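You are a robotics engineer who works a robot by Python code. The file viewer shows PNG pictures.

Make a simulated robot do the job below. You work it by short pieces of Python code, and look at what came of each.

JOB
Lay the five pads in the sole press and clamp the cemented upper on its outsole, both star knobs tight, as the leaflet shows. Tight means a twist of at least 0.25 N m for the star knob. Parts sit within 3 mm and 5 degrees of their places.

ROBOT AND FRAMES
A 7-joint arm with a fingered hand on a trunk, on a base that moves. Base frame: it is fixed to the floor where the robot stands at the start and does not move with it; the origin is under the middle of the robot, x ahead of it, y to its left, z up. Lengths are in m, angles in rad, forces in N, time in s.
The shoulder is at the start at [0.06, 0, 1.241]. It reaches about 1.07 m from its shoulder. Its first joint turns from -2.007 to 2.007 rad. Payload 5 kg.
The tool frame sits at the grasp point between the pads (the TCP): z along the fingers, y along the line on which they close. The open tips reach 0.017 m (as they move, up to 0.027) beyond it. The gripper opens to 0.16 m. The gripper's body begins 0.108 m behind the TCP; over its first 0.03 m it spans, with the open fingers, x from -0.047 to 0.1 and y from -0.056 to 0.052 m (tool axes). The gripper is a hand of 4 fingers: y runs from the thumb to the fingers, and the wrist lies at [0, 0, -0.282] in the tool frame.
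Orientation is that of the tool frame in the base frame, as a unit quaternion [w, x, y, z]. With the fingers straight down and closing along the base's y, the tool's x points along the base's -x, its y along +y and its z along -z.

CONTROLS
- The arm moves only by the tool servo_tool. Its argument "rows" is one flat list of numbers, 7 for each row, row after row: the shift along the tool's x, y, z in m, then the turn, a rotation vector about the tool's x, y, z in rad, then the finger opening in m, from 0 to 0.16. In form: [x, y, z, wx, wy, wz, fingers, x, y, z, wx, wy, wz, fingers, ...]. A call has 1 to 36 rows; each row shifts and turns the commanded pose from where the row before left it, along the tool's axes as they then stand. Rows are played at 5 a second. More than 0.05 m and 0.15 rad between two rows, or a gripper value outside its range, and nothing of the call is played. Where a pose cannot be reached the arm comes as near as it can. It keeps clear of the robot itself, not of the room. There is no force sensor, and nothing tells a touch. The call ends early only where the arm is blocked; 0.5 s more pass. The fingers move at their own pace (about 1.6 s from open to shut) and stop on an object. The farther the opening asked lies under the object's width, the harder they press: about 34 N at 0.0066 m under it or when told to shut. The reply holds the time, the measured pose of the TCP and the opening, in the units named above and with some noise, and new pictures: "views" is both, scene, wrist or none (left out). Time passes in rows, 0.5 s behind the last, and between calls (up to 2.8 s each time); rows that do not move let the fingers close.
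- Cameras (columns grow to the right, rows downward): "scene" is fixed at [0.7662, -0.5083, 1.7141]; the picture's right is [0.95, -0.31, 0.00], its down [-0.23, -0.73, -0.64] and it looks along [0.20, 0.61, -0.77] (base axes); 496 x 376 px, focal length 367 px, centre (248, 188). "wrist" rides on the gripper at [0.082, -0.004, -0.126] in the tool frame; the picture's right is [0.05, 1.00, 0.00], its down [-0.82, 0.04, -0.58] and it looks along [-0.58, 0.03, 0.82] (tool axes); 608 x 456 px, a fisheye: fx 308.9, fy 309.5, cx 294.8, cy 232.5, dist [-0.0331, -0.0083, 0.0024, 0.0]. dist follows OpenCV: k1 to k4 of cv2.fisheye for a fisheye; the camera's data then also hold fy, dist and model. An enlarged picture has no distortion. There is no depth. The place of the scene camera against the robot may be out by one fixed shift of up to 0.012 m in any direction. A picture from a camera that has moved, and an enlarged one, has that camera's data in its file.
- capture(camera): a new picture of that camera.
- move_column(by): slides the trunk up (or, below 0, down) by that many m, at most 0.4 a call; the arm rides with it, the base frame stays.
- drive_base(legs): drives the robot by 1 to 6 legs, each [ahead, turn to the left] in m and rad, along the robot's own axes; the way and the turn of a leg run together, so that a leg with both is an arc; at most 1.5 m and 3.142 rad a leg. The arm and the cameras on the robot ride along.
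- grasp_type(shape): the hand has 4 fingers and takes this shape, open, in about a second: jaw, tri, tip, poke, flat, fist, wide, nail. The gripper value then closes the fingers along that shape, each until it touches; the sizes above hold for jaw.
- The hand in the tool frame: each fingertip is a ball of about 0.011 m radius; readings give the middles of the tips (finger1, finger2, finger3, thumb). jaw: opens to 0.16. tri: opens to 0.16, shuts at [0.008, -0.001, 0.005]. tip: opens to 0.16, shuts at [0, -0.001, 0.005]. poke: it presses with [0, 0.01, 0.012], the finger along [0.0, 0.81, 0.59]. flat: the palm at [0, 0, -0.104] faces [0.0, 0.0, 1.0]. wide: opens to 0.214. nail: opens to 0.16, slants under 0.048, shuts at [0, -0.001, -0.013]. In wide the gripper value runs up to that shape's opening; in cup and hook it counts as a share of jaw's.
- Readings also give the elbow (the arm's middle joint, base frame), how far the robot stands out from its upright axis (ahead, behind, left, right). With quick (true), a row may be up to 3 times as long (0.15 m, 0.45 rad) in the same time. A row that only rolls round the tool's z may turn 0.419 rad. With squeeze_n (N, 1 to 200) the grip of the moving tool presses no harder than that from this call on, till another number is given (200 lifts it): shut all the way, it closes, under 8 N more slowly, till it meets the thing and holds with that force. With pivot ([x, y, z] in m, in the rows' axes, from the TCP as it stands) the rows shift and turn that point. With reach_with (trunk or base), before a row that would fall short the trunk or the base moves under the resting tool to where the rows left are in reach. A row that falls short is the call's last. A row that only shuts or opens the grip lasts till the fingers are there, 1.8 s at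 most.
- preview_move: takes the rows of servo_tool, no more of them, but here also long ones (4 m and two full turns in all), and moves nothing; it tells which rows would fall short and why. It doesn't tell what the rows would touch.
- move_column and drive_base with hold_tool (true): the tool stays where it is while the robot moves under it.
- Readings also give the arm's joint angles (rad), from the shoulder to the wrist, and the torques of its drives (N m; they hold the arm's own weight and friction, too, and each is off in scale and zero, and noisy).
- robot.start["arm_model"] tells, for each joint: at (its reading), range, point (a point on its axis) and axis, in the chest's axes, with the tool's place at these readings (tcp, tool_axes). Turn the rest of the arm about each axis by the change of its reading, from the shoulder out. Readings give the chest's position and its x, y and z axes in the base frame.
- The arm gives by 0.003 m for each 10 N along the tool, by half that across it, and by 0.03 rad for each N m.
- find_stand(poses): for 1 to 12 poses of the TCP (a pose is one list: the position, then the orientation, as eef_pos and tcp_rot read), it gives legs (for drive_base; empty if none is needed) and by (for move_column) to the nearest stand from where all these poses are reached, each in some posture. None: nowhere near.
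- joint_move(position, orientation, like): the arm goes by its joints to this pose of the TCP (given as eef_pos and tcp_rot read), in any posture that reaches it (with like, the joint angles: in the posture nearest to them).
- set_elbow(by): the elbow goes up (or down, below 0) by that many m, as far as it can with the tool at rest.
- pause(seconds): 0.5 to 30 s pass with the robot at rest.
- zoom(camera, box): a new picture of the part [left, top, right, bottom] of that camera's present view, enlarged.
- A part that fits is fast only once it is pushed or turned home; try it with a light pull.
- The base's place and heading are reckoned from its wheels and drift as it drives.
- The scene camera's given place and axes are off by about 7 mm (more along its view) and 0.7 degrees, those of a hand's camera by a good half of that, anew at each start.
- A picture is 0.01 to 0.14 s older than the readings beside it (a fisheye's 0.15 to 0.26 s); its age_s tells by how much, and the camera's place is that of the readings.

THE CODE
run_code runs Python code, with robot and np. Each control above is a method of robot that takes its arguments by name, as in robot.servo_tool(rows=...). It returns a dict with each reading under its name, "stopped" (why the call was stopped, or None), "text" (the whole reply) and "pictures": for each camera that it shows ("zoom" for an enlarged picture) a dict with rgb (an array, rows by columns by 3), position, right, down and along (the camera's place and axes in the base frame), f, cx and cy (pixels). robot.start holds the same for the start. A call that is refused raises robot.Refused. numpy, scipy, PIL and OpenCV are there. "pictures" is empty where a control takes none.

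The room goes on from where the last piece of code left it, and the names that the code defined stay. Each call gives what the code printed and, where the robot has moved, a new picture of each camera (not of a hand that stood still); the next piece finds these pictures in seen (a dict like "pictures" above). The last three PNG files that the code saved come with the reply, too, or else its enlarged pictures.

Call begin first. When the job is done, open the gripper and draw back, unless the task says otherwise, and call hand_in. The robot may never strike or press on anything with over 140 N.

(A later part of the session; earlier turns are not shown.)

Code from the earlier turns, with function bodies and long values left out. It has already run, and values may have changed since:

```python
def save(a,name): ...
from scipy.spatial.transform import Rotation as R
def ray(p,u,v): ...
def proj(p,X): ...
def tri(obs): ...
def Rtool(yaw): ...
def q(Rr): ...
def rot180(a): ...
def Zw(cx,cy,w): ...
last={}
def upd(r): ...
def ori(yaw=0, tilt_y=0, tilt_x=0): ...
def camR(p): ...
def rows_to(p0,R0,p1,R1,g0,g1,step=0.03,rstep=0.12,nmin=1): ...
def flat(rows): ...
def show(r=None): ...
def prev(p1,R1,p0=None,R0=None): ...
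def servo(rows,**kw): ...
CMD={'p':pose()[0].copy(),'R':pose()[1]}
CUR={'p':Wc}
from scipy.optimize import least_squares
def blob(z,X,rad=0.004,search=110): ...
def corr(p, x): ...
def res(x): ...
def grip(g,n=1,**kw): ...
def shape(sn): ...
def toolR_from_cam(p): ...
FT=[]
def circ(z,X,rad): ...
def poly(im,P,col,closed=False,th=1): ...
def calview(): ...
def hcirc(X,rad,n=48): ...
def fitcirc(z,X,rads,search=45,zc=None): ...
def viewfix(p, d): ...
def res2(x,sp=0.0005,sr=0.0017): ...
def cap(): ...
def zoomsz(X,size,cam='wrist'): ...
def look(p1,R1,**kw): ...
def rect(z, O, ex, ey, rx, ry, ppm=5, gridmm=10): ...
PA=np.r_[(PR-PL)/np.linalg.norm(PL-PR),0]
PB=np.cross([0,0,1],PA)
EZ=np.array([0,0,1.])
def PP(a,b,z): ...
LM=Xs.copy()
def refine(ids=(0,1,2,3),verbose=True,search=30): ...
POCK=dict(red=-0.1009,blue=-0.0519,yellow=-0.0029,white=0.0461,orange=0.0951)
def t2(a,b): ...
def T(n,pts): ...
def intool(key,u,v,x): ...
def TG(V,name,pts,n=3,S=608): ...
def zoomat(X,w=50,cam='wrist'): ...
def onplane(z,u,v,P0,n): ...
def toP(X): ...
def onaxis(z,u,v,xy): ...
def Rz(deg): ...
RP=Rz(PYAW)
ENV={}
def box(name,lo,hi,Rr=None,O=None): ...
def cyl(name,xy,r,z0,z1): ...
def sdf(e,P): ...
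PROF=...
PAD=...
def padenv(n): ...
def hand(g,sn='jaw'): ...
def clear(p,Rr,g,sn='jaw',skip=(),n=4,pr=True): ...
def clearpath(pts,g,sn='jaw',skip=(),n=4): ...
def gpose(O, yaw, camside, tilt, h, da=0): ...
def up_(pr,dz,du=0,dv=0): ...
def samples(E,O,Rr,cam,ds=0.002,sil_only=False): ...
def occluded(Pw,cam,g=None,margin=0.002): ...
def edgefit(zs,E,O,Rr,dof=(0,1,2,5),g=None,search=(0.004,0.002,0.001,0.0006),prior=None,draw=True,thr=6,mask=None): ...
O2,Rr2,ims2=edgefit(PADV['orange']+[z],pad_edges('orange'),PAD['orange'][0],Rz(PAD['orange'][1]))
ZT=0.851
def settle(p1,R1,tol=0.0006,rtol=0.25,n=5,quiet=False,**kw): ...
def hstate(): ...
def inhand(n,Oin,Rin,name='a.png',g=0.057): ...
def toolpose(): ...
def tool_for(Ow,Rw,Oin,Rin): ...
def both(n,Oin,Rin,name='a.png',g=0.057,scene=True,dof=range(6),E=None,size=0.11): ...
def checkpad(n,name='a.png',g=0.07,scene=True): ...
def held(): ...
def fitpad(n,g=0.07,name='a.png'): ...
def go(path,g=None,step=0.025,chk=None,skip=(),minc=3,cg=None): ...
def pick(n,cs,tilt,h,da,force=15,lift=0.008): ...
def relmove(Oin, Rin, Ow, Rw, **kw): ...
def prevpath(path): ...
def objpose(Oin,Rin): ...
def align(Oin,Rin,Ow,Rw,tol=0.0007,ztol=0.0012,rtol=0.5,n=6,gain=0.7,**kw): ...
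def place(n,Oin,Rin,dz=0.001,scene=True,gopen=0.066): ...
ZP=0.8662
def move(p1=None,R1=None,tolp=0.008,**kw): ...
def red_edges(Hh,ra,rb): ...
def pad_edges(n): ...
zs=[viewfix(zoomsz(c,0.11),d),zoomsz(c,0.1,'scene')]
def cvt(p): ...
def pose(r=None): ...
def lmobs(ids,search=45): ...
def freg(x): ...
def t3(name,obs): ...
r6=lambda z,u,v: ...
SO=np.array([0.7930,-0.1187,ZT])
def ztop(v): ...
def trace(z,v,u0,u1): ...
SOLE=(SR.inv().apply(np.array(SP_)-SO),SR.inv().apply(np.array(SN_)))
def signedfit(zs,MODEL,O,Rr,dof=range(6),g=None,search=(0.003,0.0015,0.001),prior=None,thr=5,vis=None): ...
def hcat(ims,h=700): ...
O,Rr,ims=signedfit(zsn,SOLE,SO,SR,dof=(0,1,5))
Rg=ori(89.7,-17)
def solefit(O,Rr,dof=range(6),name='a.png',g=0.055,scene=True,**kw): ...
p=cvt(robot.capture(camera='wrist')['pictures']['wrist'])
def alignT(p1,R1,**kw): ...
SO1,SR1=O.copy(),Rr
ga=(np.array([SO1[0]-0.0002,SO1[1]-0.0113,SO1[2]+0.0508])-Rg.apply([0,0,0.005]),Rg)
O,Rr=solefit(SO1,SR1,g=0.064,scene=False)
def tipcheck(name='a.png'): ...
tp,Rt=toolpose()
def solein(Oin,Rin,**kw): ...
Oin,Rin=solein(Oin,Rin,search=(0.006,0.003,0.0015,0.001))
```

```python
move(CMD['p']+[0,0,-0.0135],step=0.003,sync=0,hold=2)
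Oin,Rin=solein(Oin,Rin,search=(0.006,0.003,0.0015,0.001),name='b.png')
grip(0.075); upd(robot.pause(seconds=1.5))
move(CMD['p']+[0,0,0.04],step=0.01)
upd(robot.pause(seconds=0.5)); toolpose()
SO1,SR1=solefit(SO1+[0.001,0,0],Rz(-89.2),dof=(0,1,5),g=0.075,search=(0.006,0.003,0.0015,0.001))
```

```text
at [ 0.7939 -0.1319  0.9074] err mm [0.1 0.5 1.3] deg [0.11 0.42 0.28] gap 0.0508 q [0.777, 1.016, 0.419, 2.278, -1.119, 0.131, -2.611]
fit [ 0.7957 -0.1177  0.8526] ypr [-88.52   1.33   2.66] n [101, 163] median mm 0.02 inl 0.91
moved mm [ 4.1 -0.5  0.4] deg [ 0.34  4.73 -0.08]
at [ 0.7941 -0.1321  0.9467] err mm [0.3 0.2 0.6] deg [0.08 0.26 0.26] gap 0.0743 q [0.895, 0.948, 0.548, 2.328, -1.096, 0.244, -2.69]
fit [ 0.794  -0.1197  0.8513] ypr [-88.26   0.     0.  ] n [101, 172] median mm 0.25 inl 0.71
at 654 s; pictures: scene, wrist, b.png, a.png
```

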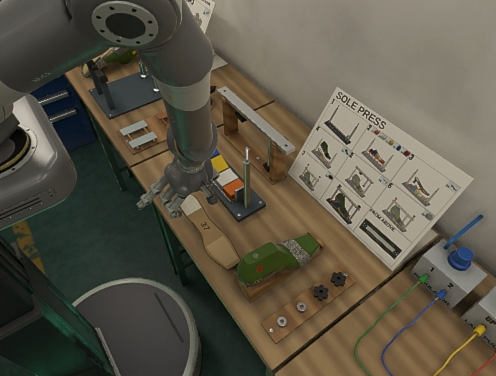

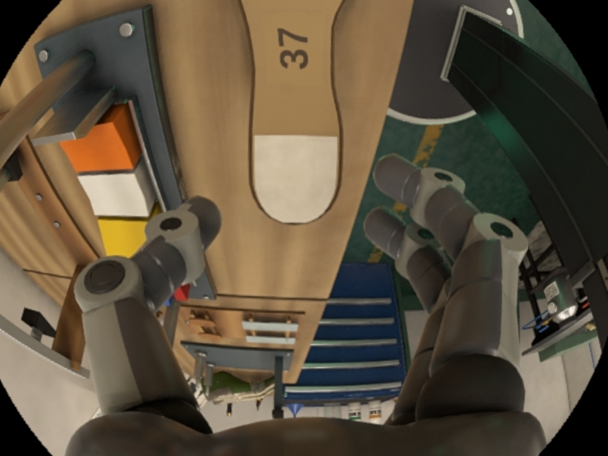

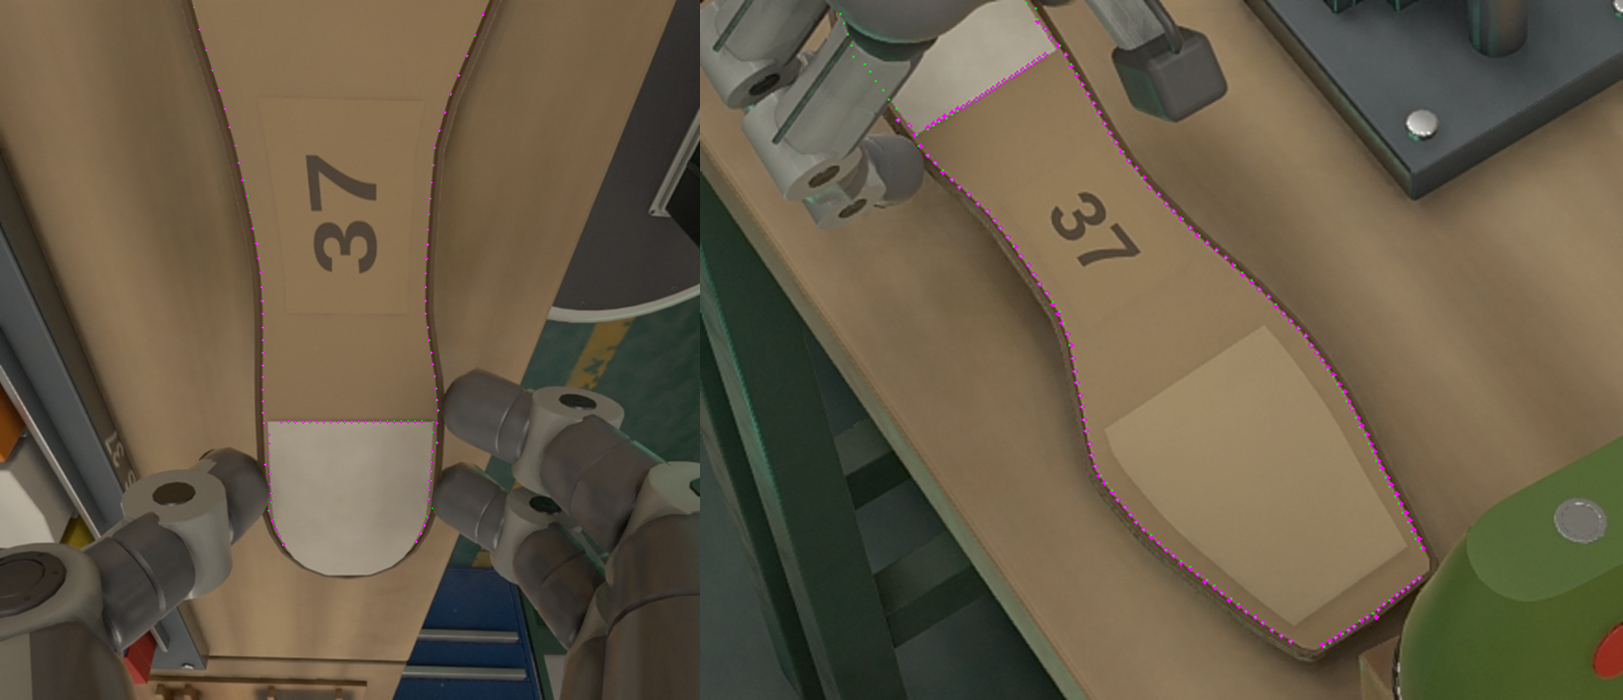

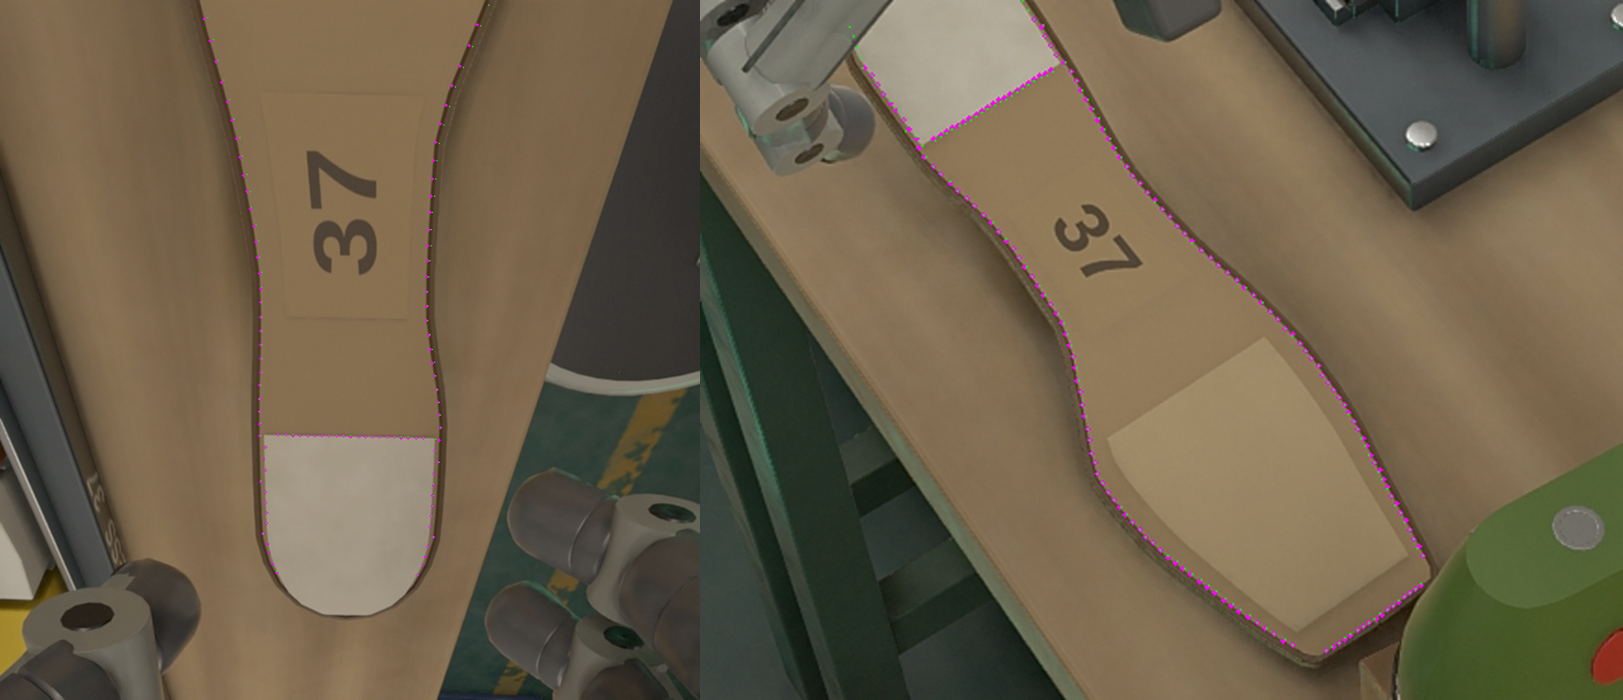

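```python
go([(np.array([0.80,-0.06,1.04]),ori(70))])
shape('jaw'); grip(0.075)
def sole_grip(O,Rr):
    Rg=ori(Rr.as_euler('ZYX',degrees=True)[0],21.5)
    return np.array([O[0],O[1],ZT])+Rr.apply([0.0725,0.0022,0.0275])-Rg.apply([0,0,0.005]),Rg
ga=sole_grip(SO1,SR1)
prevpath([(np.array([0.80,-0.08,1.04]),ori(-10)),up_(ga,0.14,0,0.05),up_(ga,0.04),ga])
clear(*ga,0.07,skip=['sole1','sole2','sole3'])
go([(np.array([0.80,-0.08,1.04]),ori(-10)),up_(ga,0.14,0,0.05),up_(ga,0.05)])
upd(robot.pause(seconds=0.5)); toolpose()
def solefit(O,Rr,dof=range(6),name='a.png',g=0.05,scene=True,**kw):
    zs=[zoomsz(O+Rr.apply([0.045,0,0.04]),0.14),zoomsz(O+Rr.apply([0.16,0,0.01]),0.14)]
    if scene: zs.append(zoomsz(O+Rr.apply([0.12,0,0.02]),0.2,'scene'))
    O,Rr,ims=signedfit(zs,SOLE,O,Rr,dof=dof,g=g,**kw); save(hcat(ims,600),name); return O,Rr
SO1,SR1=solefit(SO1,SR1,dof=(0,1,2,5),g=0.075,scene=False)
```

```text
[(13.7, 'sole1', 'f1tip'), (30.7, 'sole2', 'f1tip'), (65.7, 'postR', 'th'), (66.2, 'sole3', 'f1tip')]
at [ 0.7998 -0.058   1.0408] err mm [-0.2  2.   0.8] deg [ 0.31 -0.11  0.11] gap 0.0743 q [0.257, 0.52, 0.4, 2.459, -0.86, 0.314, -2.023]
['every row is in reach']
[(4.6, 'table', 'f3tip'), (17.2, 'plate', 'f3'), (38.4, 'orange', 'f1'), (38.6, 'rail-', 'f1')]
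[(21.3, 'sole1', 'f1tip'), (22.3, 'sole2', 'f3tip'), (33.4, 'sole3', 'f3tip'), (45.1, 'postR', 'f3')]
at [ 0.7994 -0.0809  1.0403] err mm [-0.6 -0.9  0.3] deg [ 0.22 -0.06  0.19] gap 0.0744 q [0.072, 0.487, 0.14, 2.463, -0.372, 0.237, -1.108]
at [ 0.7997 -0.1442  1.023 ] err mm [ 1.3 -0.2 -0.1] deg [-0.   -0.05 -0.22] gap 0.0744 q [0.721, 0.653, 0.321, 2.351, 0.286, 0.421, -0.967]
at [ 0.7981 -0.1973  0.9353] err mm [-0.4 -3.4  2.2] deg [ 0.09 -0.01 -0.05] gap 0.0744 q [0.799, 0.92, 0.264, 2.197, 0.236, 0.33, -1.049]
fit [ 0.7932 -0.1165  0.8499] ypr [-87.93   0.     0.  ] n [118, 98] median mm 0.01 inl 1.0
at 667 s; pictures: scene, wrist, a.png
```

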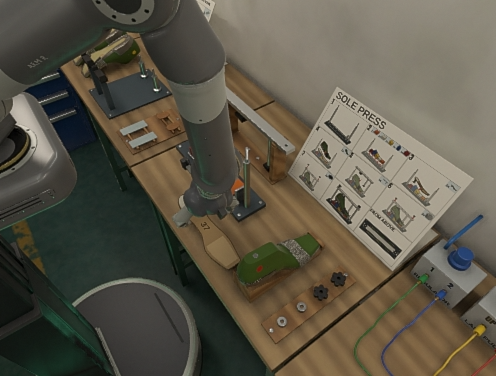

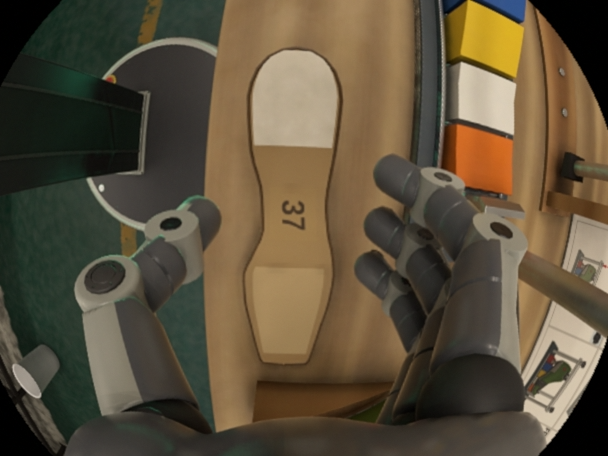

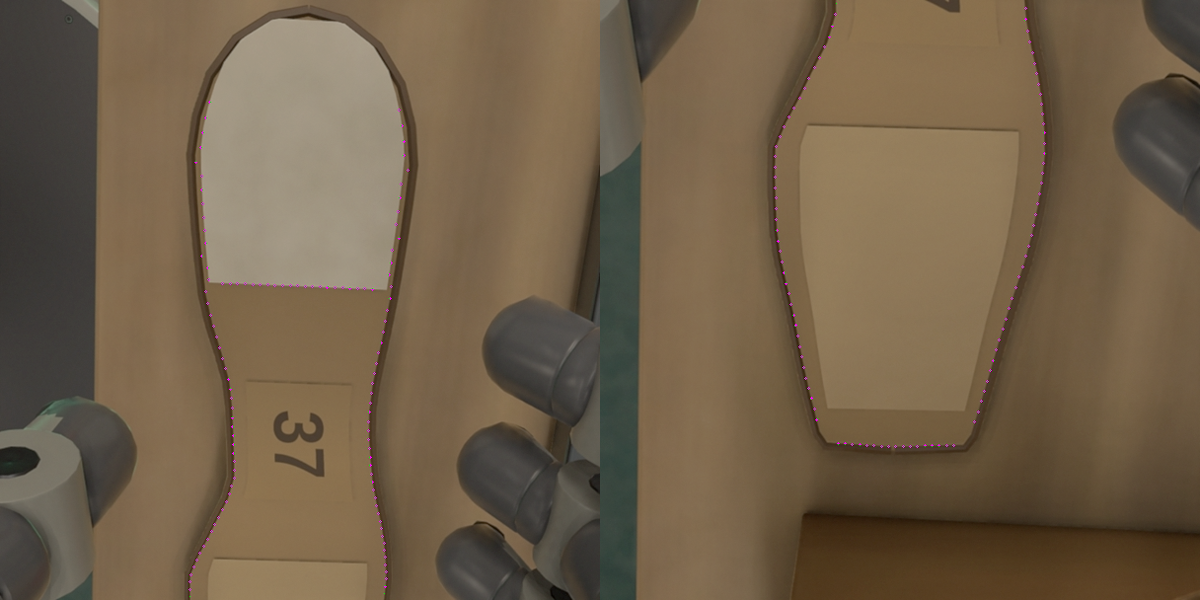

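```python
def sole_grip(O,Rr):
    Rg=ori(Rr.as_euler('ZYX',degrees=True)[0]+2.5,21.5)
    return np.array(O)+Rr.apply([0.0725,0.0025,0.0275])-Rg.apply([0,0,0.005]),Rg
ga=sole_grip(SO1,SR1)
move(*up_(ga,0.012),step=0.012); alignT(*up_(ga,0.005),n=3)
upd(robot.pause(seconds=0.5)); toolpose()
SO1,SR1=solefit(SO1,SR1,dof=(0,1,2,5),g=0.075,scene=False)
ga=sole_grip(SO1,SR1); alignT(*ga,ztol=0.0006)
grip(0.064); upd(robot.pause(seconds=0.6)); tp,Rt=toolpose()
SO1,SR1=solefit(SO1,SR1,dof=(0,1,2,5),g=0.064,scene=False,name='c.png')
for f in np.array(last['fingertips']): print(SR1.inv().apply(tp+Rt.apply(f)-SO1)*1000,'mid',(ztop(SO[1]-SR1.inv().apply(tp+Rt.apply(f)-SO1)[0])-0.0022-ZT)*1000)
```

```text
at [ 0.7985 -0.1901  0.8939] err mm [ 0.   0.5 -0.1] deg [0.2  0.06 0.23] gap 0.0744 q [0.77, 1.033, 0.25, 2.131, 0.211, 0.29, -1.061]
aligned 3 mm [0.2 0.7 0.1] deg [-0.05 -0.07 -0.26]
fit [ 0.7942 -0.1169  0.8508] ypr [-88.03   0.     0.  ] n [126, 102] median mm 0.01 inl 0.94
aligned 2 mm [-0.1 -0.1 -0. ] deg [0.08 0.14 0.15]
fit [ 0.7943 -0.1175  0.8508] ypr [-87.96   0.     0.  ] n [128, 102] median mm 0.01 inl 0.97
[41.8947 42.384  38.0853] mid 39.565221979873556
[70.1307 43.8233 25.2811] mid 27.794900062085958
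[97.4218 44.9277 15.761 ] mid 16.962408879703904
[ 74.8357 -42.8465  28.0701] mid 25.927383780624645
at 675 s; pictures: scene, wrist, a.png, c.png
```

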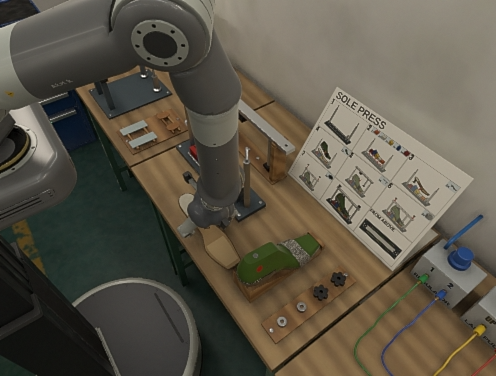

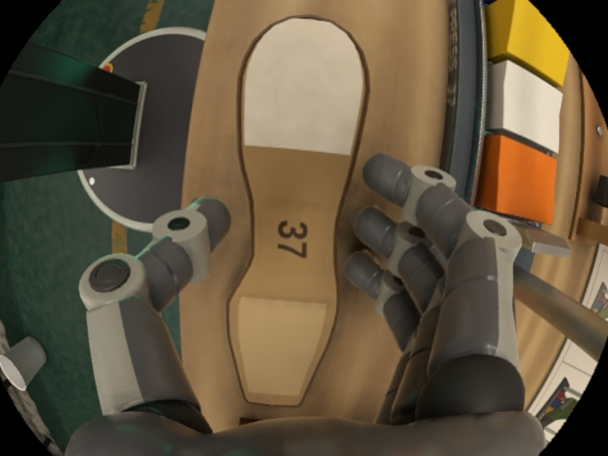

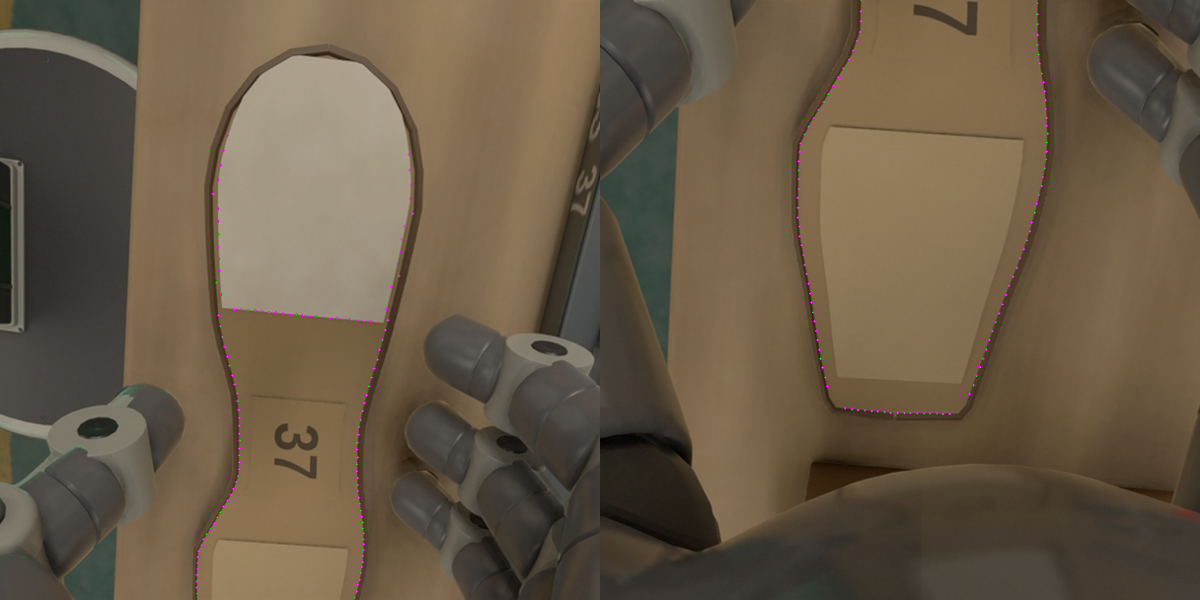

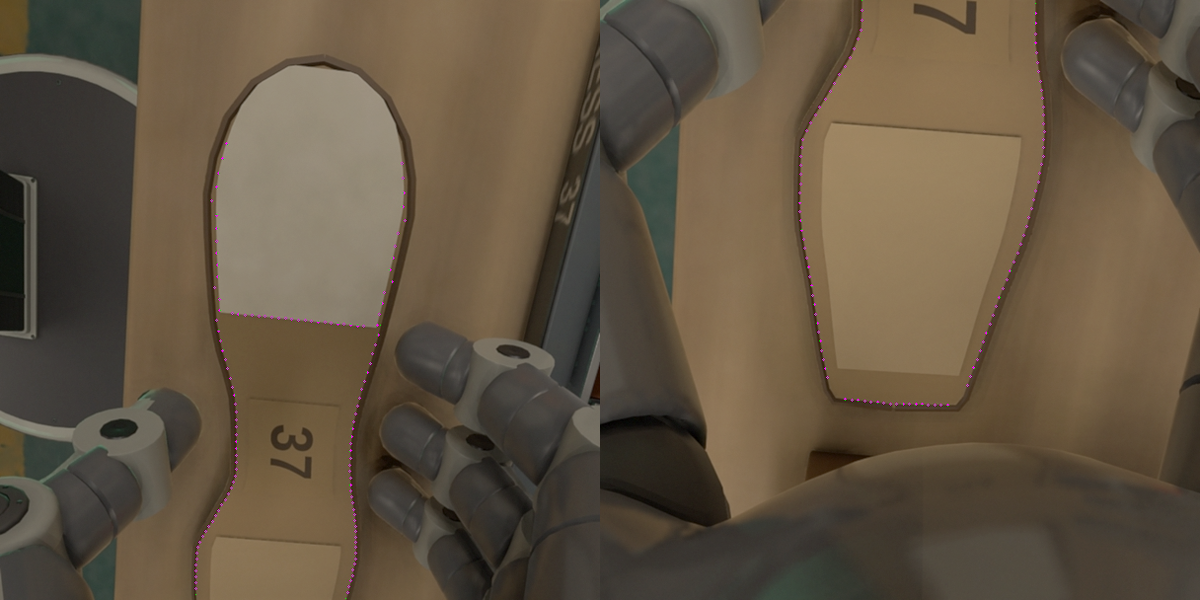

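```python
dR=R.from_rotvec(np.radians(2.3)*SR1.apply([0.93,0,-0.37]))
ga2=(ga[0]+[0.002,0,0.0008],dR*ga[1]); alignT(*ga2,ztol=0.0006)
tp,Rt=toolpose(); SO1,SR1=solefit(SO1,SR1,dof=(0,1,2,5),g=0.064,scene=False,name='c.png')
for f in np.array(last['fingertips']): print(SR1.inv().apply(tp+Rt.apply(f)-SO1)*1000,'mid',(ztop(SO[1]-SR1.inv().apply(tp+Rt.apply(f)-SO1)[0])-0.0022-ZT)*1000)
Oin,Rin=Rt.inv().apply(SO1-tp),Rt.inv()*SR1
grip(0.0,squeeze_n=25); upd(robot.pause(seconds=2.5)); hstate()
Oin,Rin=solein(Oin,Rin,name='b.png',scene=False,search=(0.005,0.003,0.0015,0.001))
move(CMD['p']+[0,0,0.012],step=0.003,sync=0)
Oin,Rin=solein(Oin,Rin,search=(0.005,0.003,0.0015,0.001),scene=False); hstate()
```

```text
aligned 2 mm [ 0.3 -0.5  0.3] deg [-0.06  0.18  0.22]
fit [ 0.7943 -0.1188  0.8518] ypr [-88.   0.   0.] n [126, 102] median mm 0.0 inl 1.0
[41.4991 45.1169 39.6085] mid 39.73372257787155
[69.7856 46.6615 26.9287] mid 27.931866517802995
[97.1142 47.7635 17.5164] mid 17.084498977405605
[ 73.3807 -40.1055  26.5564] mid 26.50488824122077
gap 0.0552 tips [[0.0297, 0.0335, 0.006], [-0.0007, 0.0357, 0.0061], [-0.0297, 0.0358, 0.0063], [-0.0006, -0.0427, 0.0039]] tq [-0.08, -27.76, 5.17, -1.48, -0.04, 0.62, -0.15]
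fit [ 0.794  -0.1189  0.8525] ypr [-88.07   0.24   0.08] n [126, 102] median mm 0.0 inl 1.0
moved mm [ 0.1 -0.6 -1.1] deg [-0.11  0.23  0.04]
at [ 0.8015 -0.1904  0.8966] err mm [-0.1  0.7  0.9] deg [-0.05 -0.12 -0.05] gap 0.0552 q [0.82, 1.037, 0.288, 2.154, 0.223, 0.234, -1.065]
fit [ 0.7949 -0.1171  0.8636] ypr [-88.26   0.27   0.29] n [127, 102] median mm 0.01 inl 1.0
moved mm [-0.   0.1  0.1] deg [-0.1  -0.03 -0.01]
gap 0.0552 tips [[0.0297, 0.0335, 0.006], [-0.0007, 0.0357, 0.0061], [-0.0297, 0.0358, 0.0063], [-0.0006, -0.0427, 0.0039]] tq [-0.06, -27.59, 5.06, -2.12, -0.11, 0.49, -0.19]
at 683 s; pictures: scene, wrist, c.png, b.png, a.png
```

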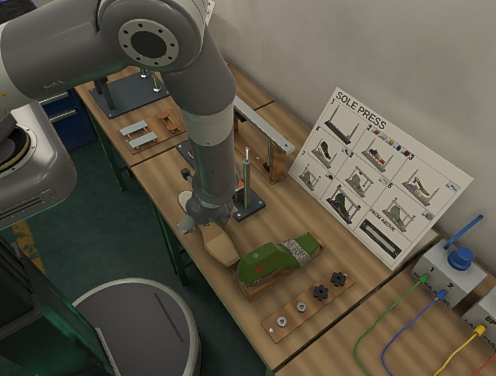

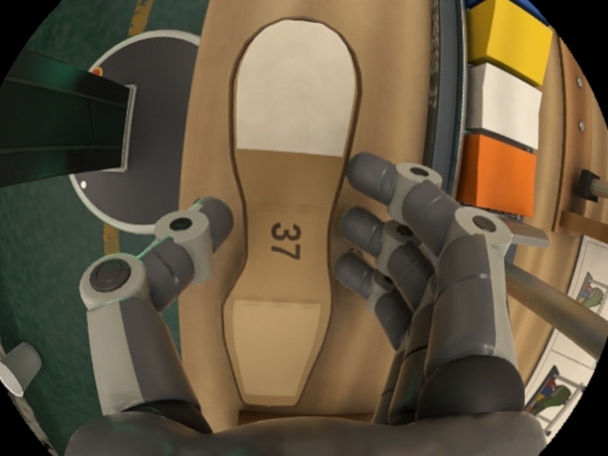

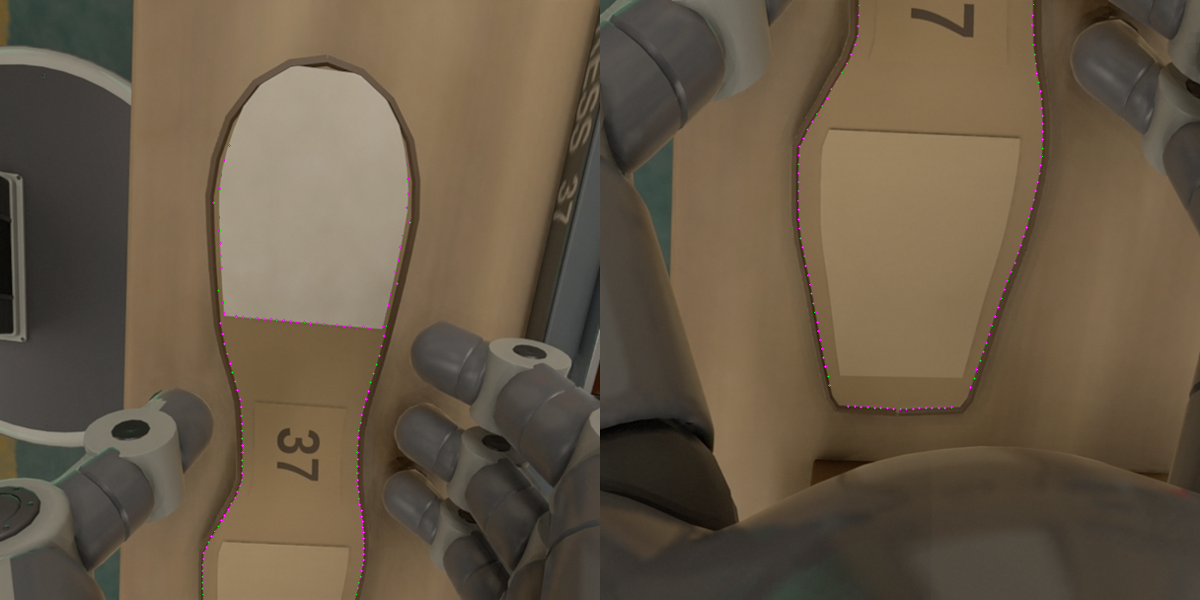

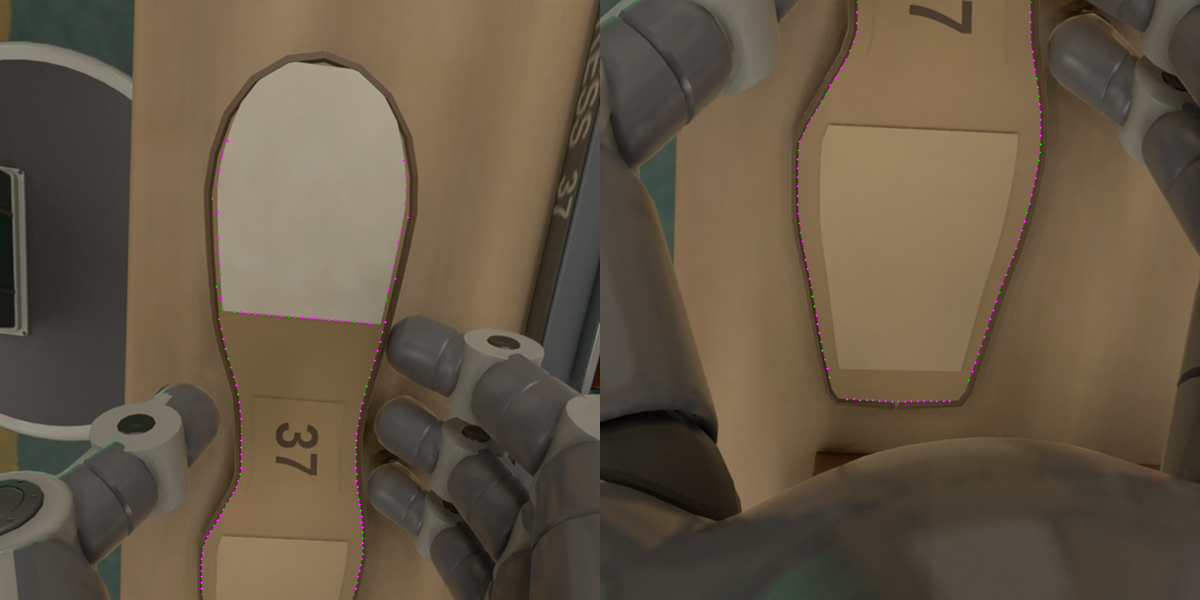

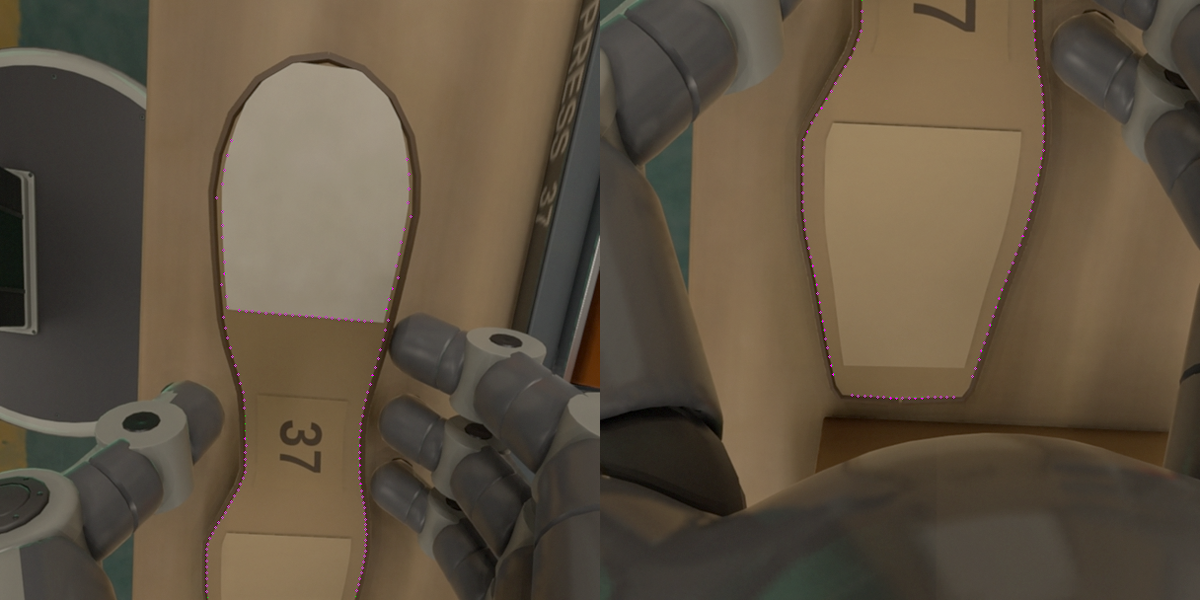

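```python
for k_ in ('sole1','sole2','sole3'): del ENV[k_]
SOf=PP(POCK['red']-0.0008,0.0006,ZP+0.022); SRf=RP
def sp(da=0,db=0,dz=0): return tool_for(SOf+PA*da+PB*db+EZ*dz,SRf,Oin,Rin)
path=[(CMD['p']+[0,0,0.02],CMD['R']),sp(-0.003,-0.14,0.0),sp(-0.003,-0.11,0.04),sp(-0.003,0,0.04),sp(-0.002,0,0.02)]
prevpath(path)
def held2():
    f=last['fingertips']; assert f[1][1]-f[3][1]>0.07,('lost',f)
go(path,step=0.015,chk=held2,cg=0.055)
Oin,Rin=solein(Oin,Rin,scene=False)
O,Rr=objpose(Oin,Rin); print((toP(O)-toP(SOf))*1000,(RP.inv()*Rr).as_euler('ZYX',degrees=True))
tp,Rt=toolpose()
zs=[zoomsz(O+Rr.apply([0.2,0,0.01]),0.1,'scene'),zoomsz(O+Rr.apply([0.0,0,0.02]),0.1,'scene')]
O2,R2,ims=signedfit(zs,SOLE,O,Rr,dof=(0,1,5),g=0.055); print((toP(O2)-toP(SOf))*1000); save(hcat(ims),'b.png')
```

```text
['every row is in reach']
[(-5.6, 'blue', 'thtip'), (10.7, 'yellow', 'f3tip'), (18.5, 'table', 'f3tip'), (28.2, 'plate', 'f3')]
Traceback (most recent call last):
  File "code83", line 9, in <module>
    go(path,step=0.015,chk=held2,cg=0.055)
    ~~^^^^^^^^^^^^^^^^^^^^^^^^^^^^^^^^^^^^
  File "code50", line 10, in go
    assert o[0][0]>minc,'too close'
           ^^^^^^^^^^^^
AssertionError: too close
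at 683 s; pictures: scene, wrist
```

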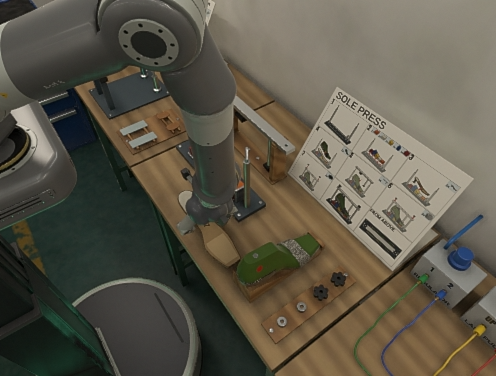

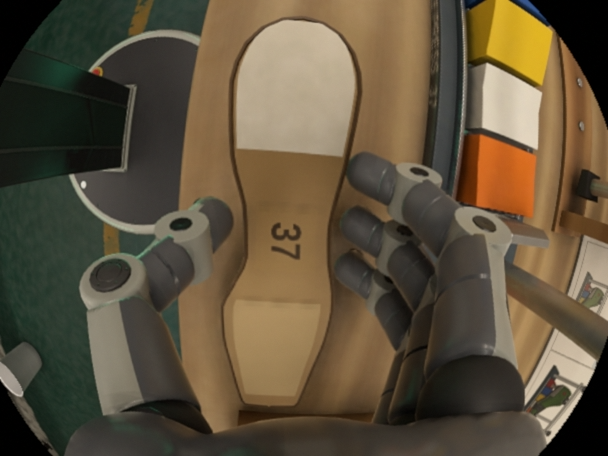

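```python
for n in ('blue','yellow','white','orange'):
    del ENV[n]
    for i,a0 in enumerate(np.arange(-.022,.0219,.0055)):
        h=max(np.interp([a0,a0+.0055],*zip(*PROF[n]))); box(n+str(i),[a0,-.0285,0],[a0+.0055,.0285,h],RP,PAD[n][0])
path=[(CMD['p']+[0,0,0.02],CMD['R']),sp(-0.003,-0.14,0.0),sp(-0.003,-0.12,0.045),sp(-0.003,0,0.045),sp(-0.002,0,0.02)]
go(path,step=0.015,chk=held2,cg=0.058,minc=1)
Oin,Rin=solein(Oin,Rin,scene=False)
O,Rr=objpose(Oin,Rin); print((toP(O)-toP(SOf))*1000,(RP.inv()*Rr).as_euler('ZYX',degrees=True))
tp,Rt=toolpose()
zs=[zoomsz(O+Rr.apply([0.2,0,0.01]),0.1,'scene'),zoomsz(O+Rr.apply([0.0,0,0.02]),0.1,'scene')]
O2,R2,ims=signedfit(zs,SOLE,O,Rr,dof=(0,1,5),g=0.055); print((toP(O2)-toP(SOf))*1000); save(hcat(ims),'b.png')
```

```text
[(5.3, 'blue6', 'thtip'), (5.5, 'blue5', 'thtip'), (6.9, 'blue7', 'thtip'), (7.6, 'blue4', 'thtip')]
at [ 0.8028 -0.192   0.9156] err mm [ 1.3 -0.9 -0.1] deg [-0.21 -0.1  -0.05] gap 0.0552 q [0.822, 0.979, 0.293, 2.185, 0.22, 0.26, -1.059]
at [ 0.8055 -0.0156  0.9197] err mm [1.1 0.2 0. ] deg [-0.07 -0.2   0.24] gap 0.0547 q [0.553, 1.025, 0.469, 2.332, 0.473, -0.096, -0.749]
at [ 0.8237 -0.0153  0.9634] err mm [-0.7  0.7 -1.3] deg [-0.12  0.13 -0.12] gap 0.0547 q [0.496, 0.869, 0.45, 2.332, 0.478, 0.061, -0.731]
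at [ 0.9451 -0.0166  0.9633] err mm [ 0.7  0.2 -1.4] deg [-0.03  0.2  -0.11] gap 0.0547 q [0.257, 0.902, 0.253, 1.981, 0.433, 0.394, -0.742]
at [ 0.9426 -0.0172  0.9385] err mm [-1.8  0.5 -1.2] deg [-0.03  0.2  -0.11] gap 0.0547 q [0.271, 0.963, 0.265, 1.96, 0.442, 0.351, -0.754]
fit [0.939  0.0562 0.9066] ypr [-90.57  -0.07  -0.24] n [129, 102] median mm 0.0 inl 1.0
moved mm [-0.1 -0.   0. ] deg [ 0.02  0.   -0.01]
[-3.3529 -0.3067 18.3933] [-0.1975 -0.0666 -0.2426]
fit [0.9391 0.0531 0.9066] ypr [-90.72  -0.07  -0.24] n [71, 19] median mm 0.11 inl 0.86
[-0.229  -0.1899 18.3933]
at 691 s; pictures: scene, wrist, a.png, b.png
```

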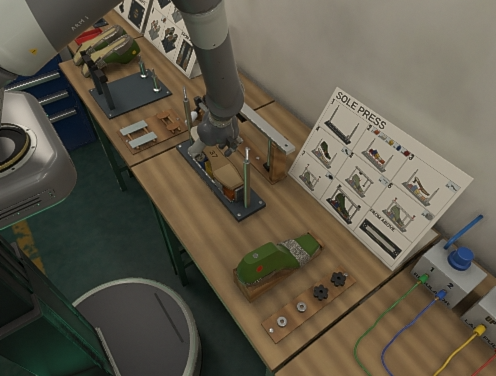

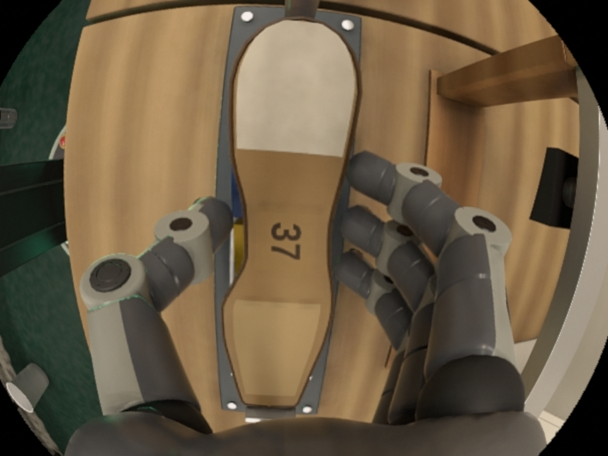

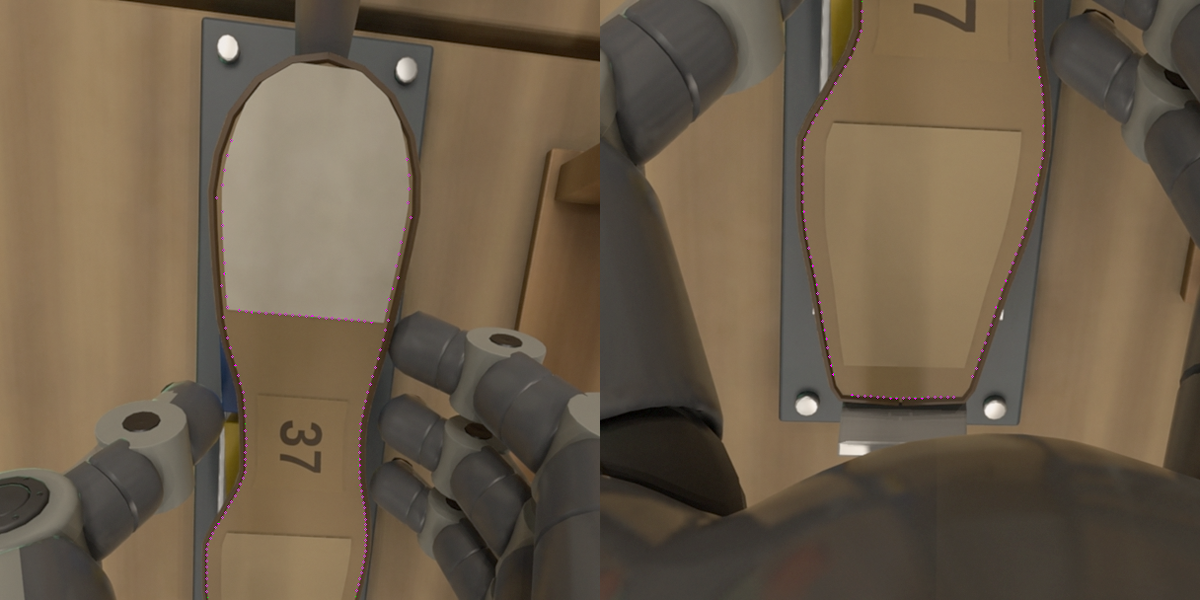

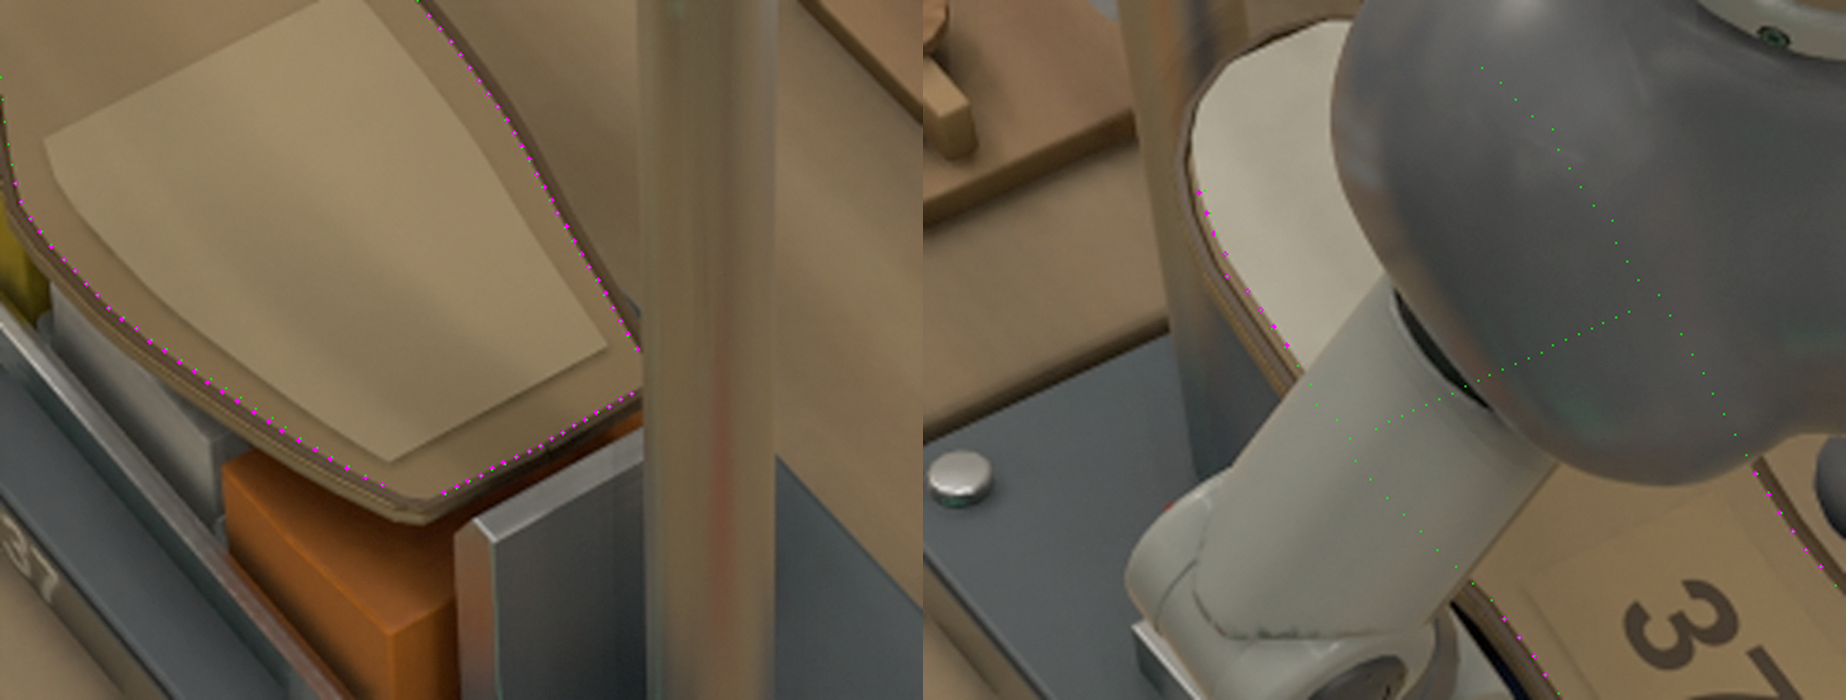

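```python
def refine(ids=(0,1,2,3),verbose=True,search=45,vmax=425):
    p=CUR['p']; ob=[]
    for i in ids:
        u,v=proj(p,LM[i])[0]
        if 12<u<596 and 12<v<vmax:
            z=zoomat(LM[i],40); b=fitcirc(z,LM[i],[0.0045] if i<4 else [0.0032],search=search); ob.append((i,z,b[1],b[0]))
    def f(d):
        out=[]
        for i,z,c,sc in ob:
            o,dd=ray(viewfix(z,d),*c); e=LM[i]-o; out+=list((e-dd*(e@dd))/0.0002)
        return np.r_[out,d[:3]/0.001,d[3:]/0.003]
    s=least_squares(f,np.zeros(6),loss='soft_l1',x_scale=0.001)
    if verbose: print('ids',[(o[0],int(o[3])) for o in ob],'before',np.linalg.norm((f(np.zeros(6))[:-6]*0.2).reshape(-1,3),axis=1).round(1),'after',np.linalg.norm((f(s.x)[:-6]*.2).reshape(-1,3),axis=1).round(1),'D',(s.x[:3]*1000).round(2),np.degrees(s.x[3:]).round(2))
    return s.x
def truepose(Oin,Rin,ids=(0,1,2,3),**kw):
    upd(robot.pause(seconds=0.5)); tp,Rt=toolpose(); d=refine(ids,**kw)
    p=CUR['p']; piv=p['position']+Rt.apply([-0.082,0.004,-0.15]); Q=R.from_rotvec(d[3:])
    O=piv+Q.apply(tp+Rt.apply(Oin)-piv)+d[:3]; return O,Q*Rt*Rin
O,Rr=truepose(Oin,Rin); print((toP(O)-toP(SOf))*1000,(RP.inv()*Rr).as_euler('ZYX',degrees=True))
O2,R2,ims=signedfit(zs,SOLE,O,Rr,dof=(0,1,5),g=0.055); print((toP(O2)-toP(SOf))*1000)
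```

```text
ids [(0, 961), (1, 925), (2, 771), (3, 755)] before [0.8 0.2 0.9 1.1] after [0.3 0.2 0.1 0.1] D [ 0.47 -0.36 -0.69] [-0.04  0.01 -0.  ]
[-2.7925  0.1242 17.4911] [-0.1995 -0.1075 -0.2544]
fit [0.9394 0.0536 0.9057] ypr [-90.72  -0.11  -0.25] n [71, 20] median mm 0.12 inl 0.85
[-0.7539  0.1792 17.4911]
at 692 s; pictures: scene, wrist, 1182_zoom.png, 1183_zoom.png, 1184_zoom.png
```

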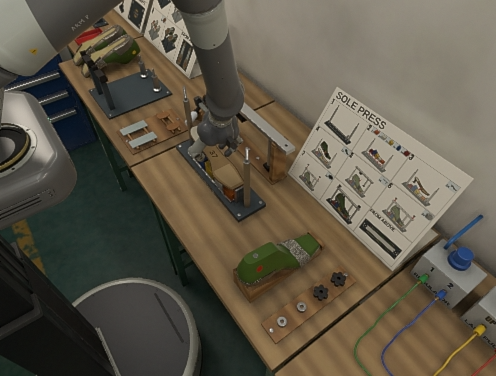

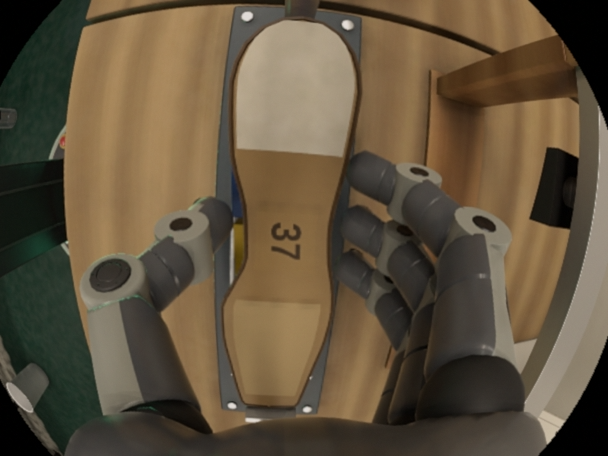

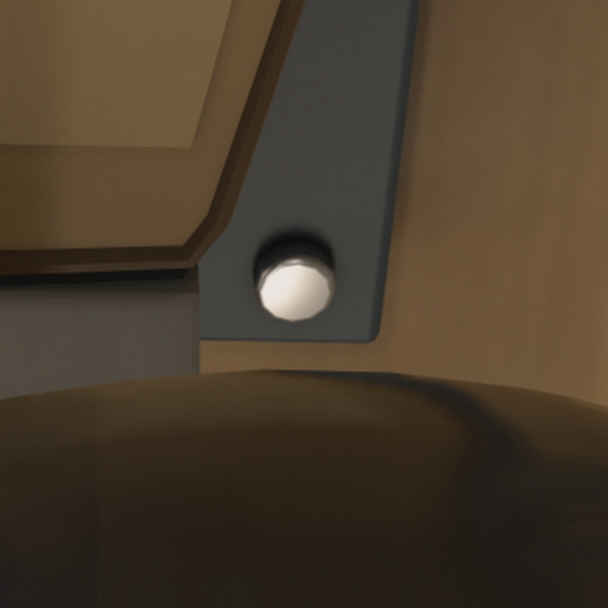

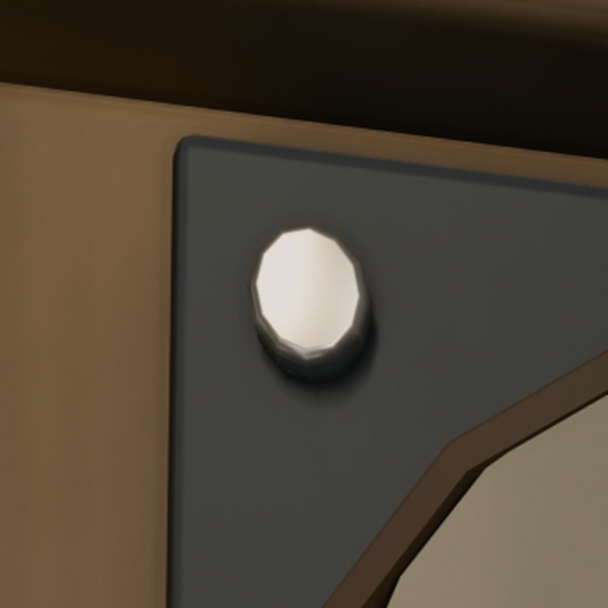

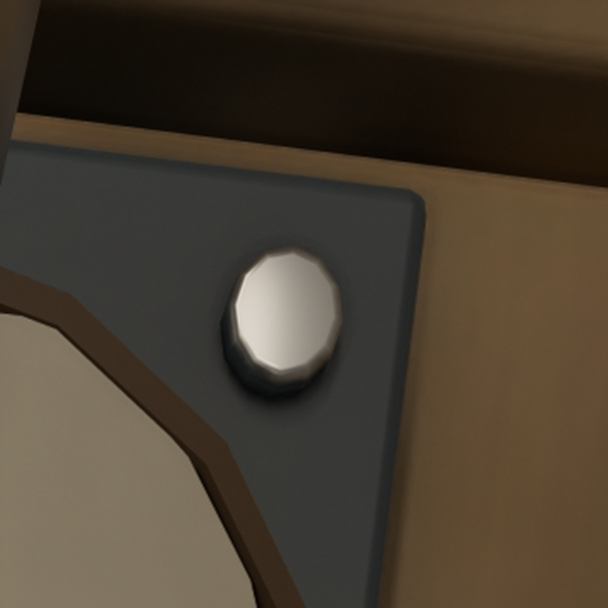

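```python
def tstep(Oin,Rin,Ow,Rw,ids=(0,1,2,3),n=3,tol=0.0007,ztol=0.001,**kw):
    for i in range(n+1):
        O,Rr=truepose(Oin,Rin,ids,verbose=False,**kw); e=O-Ow; er=(Rr*Rw.inv()).as_rotvec()
        print('  off mm a,b,z',(np.array([e@PA,e@PB,e[2]])*1000).round(1),'ypr',(Rw.inv()*Rr).as_euler('ZYX',degrees=True).round(2))
        if (np.linalg.norm(e[:2])<tol and abs(e[2])<ztol and np.degrees(np.linalg.norm(er))<0.4) or i==n: break
        gn=np.array([0.8,0.8,1.0]); dR=R.from_rotvec(-0.8*er); tp=O-(Rr*Rin.inv()).apply(Oin)
        p1=(O-gn*e)+dR.apply(tp-O)
        move(CMD['p']+(p1-tp),dR*CMD['R'],sync=0,hold=2,quiet=True,step=0.003)
    return O,Rr
tstep(Oin,Rin,SOf-PA*0.0005+EZ*0.014,RP)
tstep(Oin,Rin,SOf-PA*0.0005+EZ*0.006,RP,n=2)
move(CMD['p']+[0,0,-0.0045],step=0.0015,sync=0,hold=2)
Oin,Rin=solein(Oin,Rin,scene=False); O,Rr=truepose(Oin,Rin); print((toP(O)-toP(SOf))*1000,(RP.inv()*Rr).as_euler('ZYX',degrees=True)); hstate()
```

```text
off mm a,b,z [-2.3  0.1  3.5] ypr [-0.19 -0.11 -0.25]
  off mm a,b,z [-0.7 -0.4  0.5] ypr [ 0.29 -0.09 -0.36]
  off mm a,b,z [-0.4  0.5 -0.5] ypr [-0.02  0.05  0.22]
  off mm a,b,z [-0.5  0.4  7.5] ypr [-0.02  0.04  0.23]
  off mm a,b,z [0.6 0.4 2.2] ypr [0.   0.14 0.24]
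  off mm a,b,z [ 0.4 -0.4 -0.3] ypr [0.02 0.08 0.39]
at [ 0.9435 -0.0207  0.9219] err mm [ 0.3 -0.8  0.7] deg [ 0.13 -0.35 -0.03] gap 0.0548 q [0.295, 1.007, 0.283, 1.948, 0.447, 0.311, -0.77]
fit [0.9379 0.0546 0.8893] ypr [-90.31   0.17   0.05] n [127, 102] median mm 0.01 inl 1.0
moved mm [-0.  -0.1 -0.1] deg [ 0.18  0.01 -0.01]
ids [(0, 910), (1, 286), (3, 766)] before [1.3 4.3 1.3] after [0.5 2.6 0. ] D [-0.38 -0.53  0.55] [-0.14 -0.22  0.02]
[-0.4851 -0.6556  1.2434] [0.0842 0.0306 0.2732]
gap 0.0548 tips [[0.0297, 0.0335, 0.006], [-0.0007, 0.0357, 0.0061], [-0.0297, 0.0358, 0.0063], [-0.0006, -0.0427, 0.0039]] tq [0.33, -30.74, 5.18, -5.5, 0.01, 0.26, -0.17]
at 700 s; pictures: scene, wrist, a.png
```

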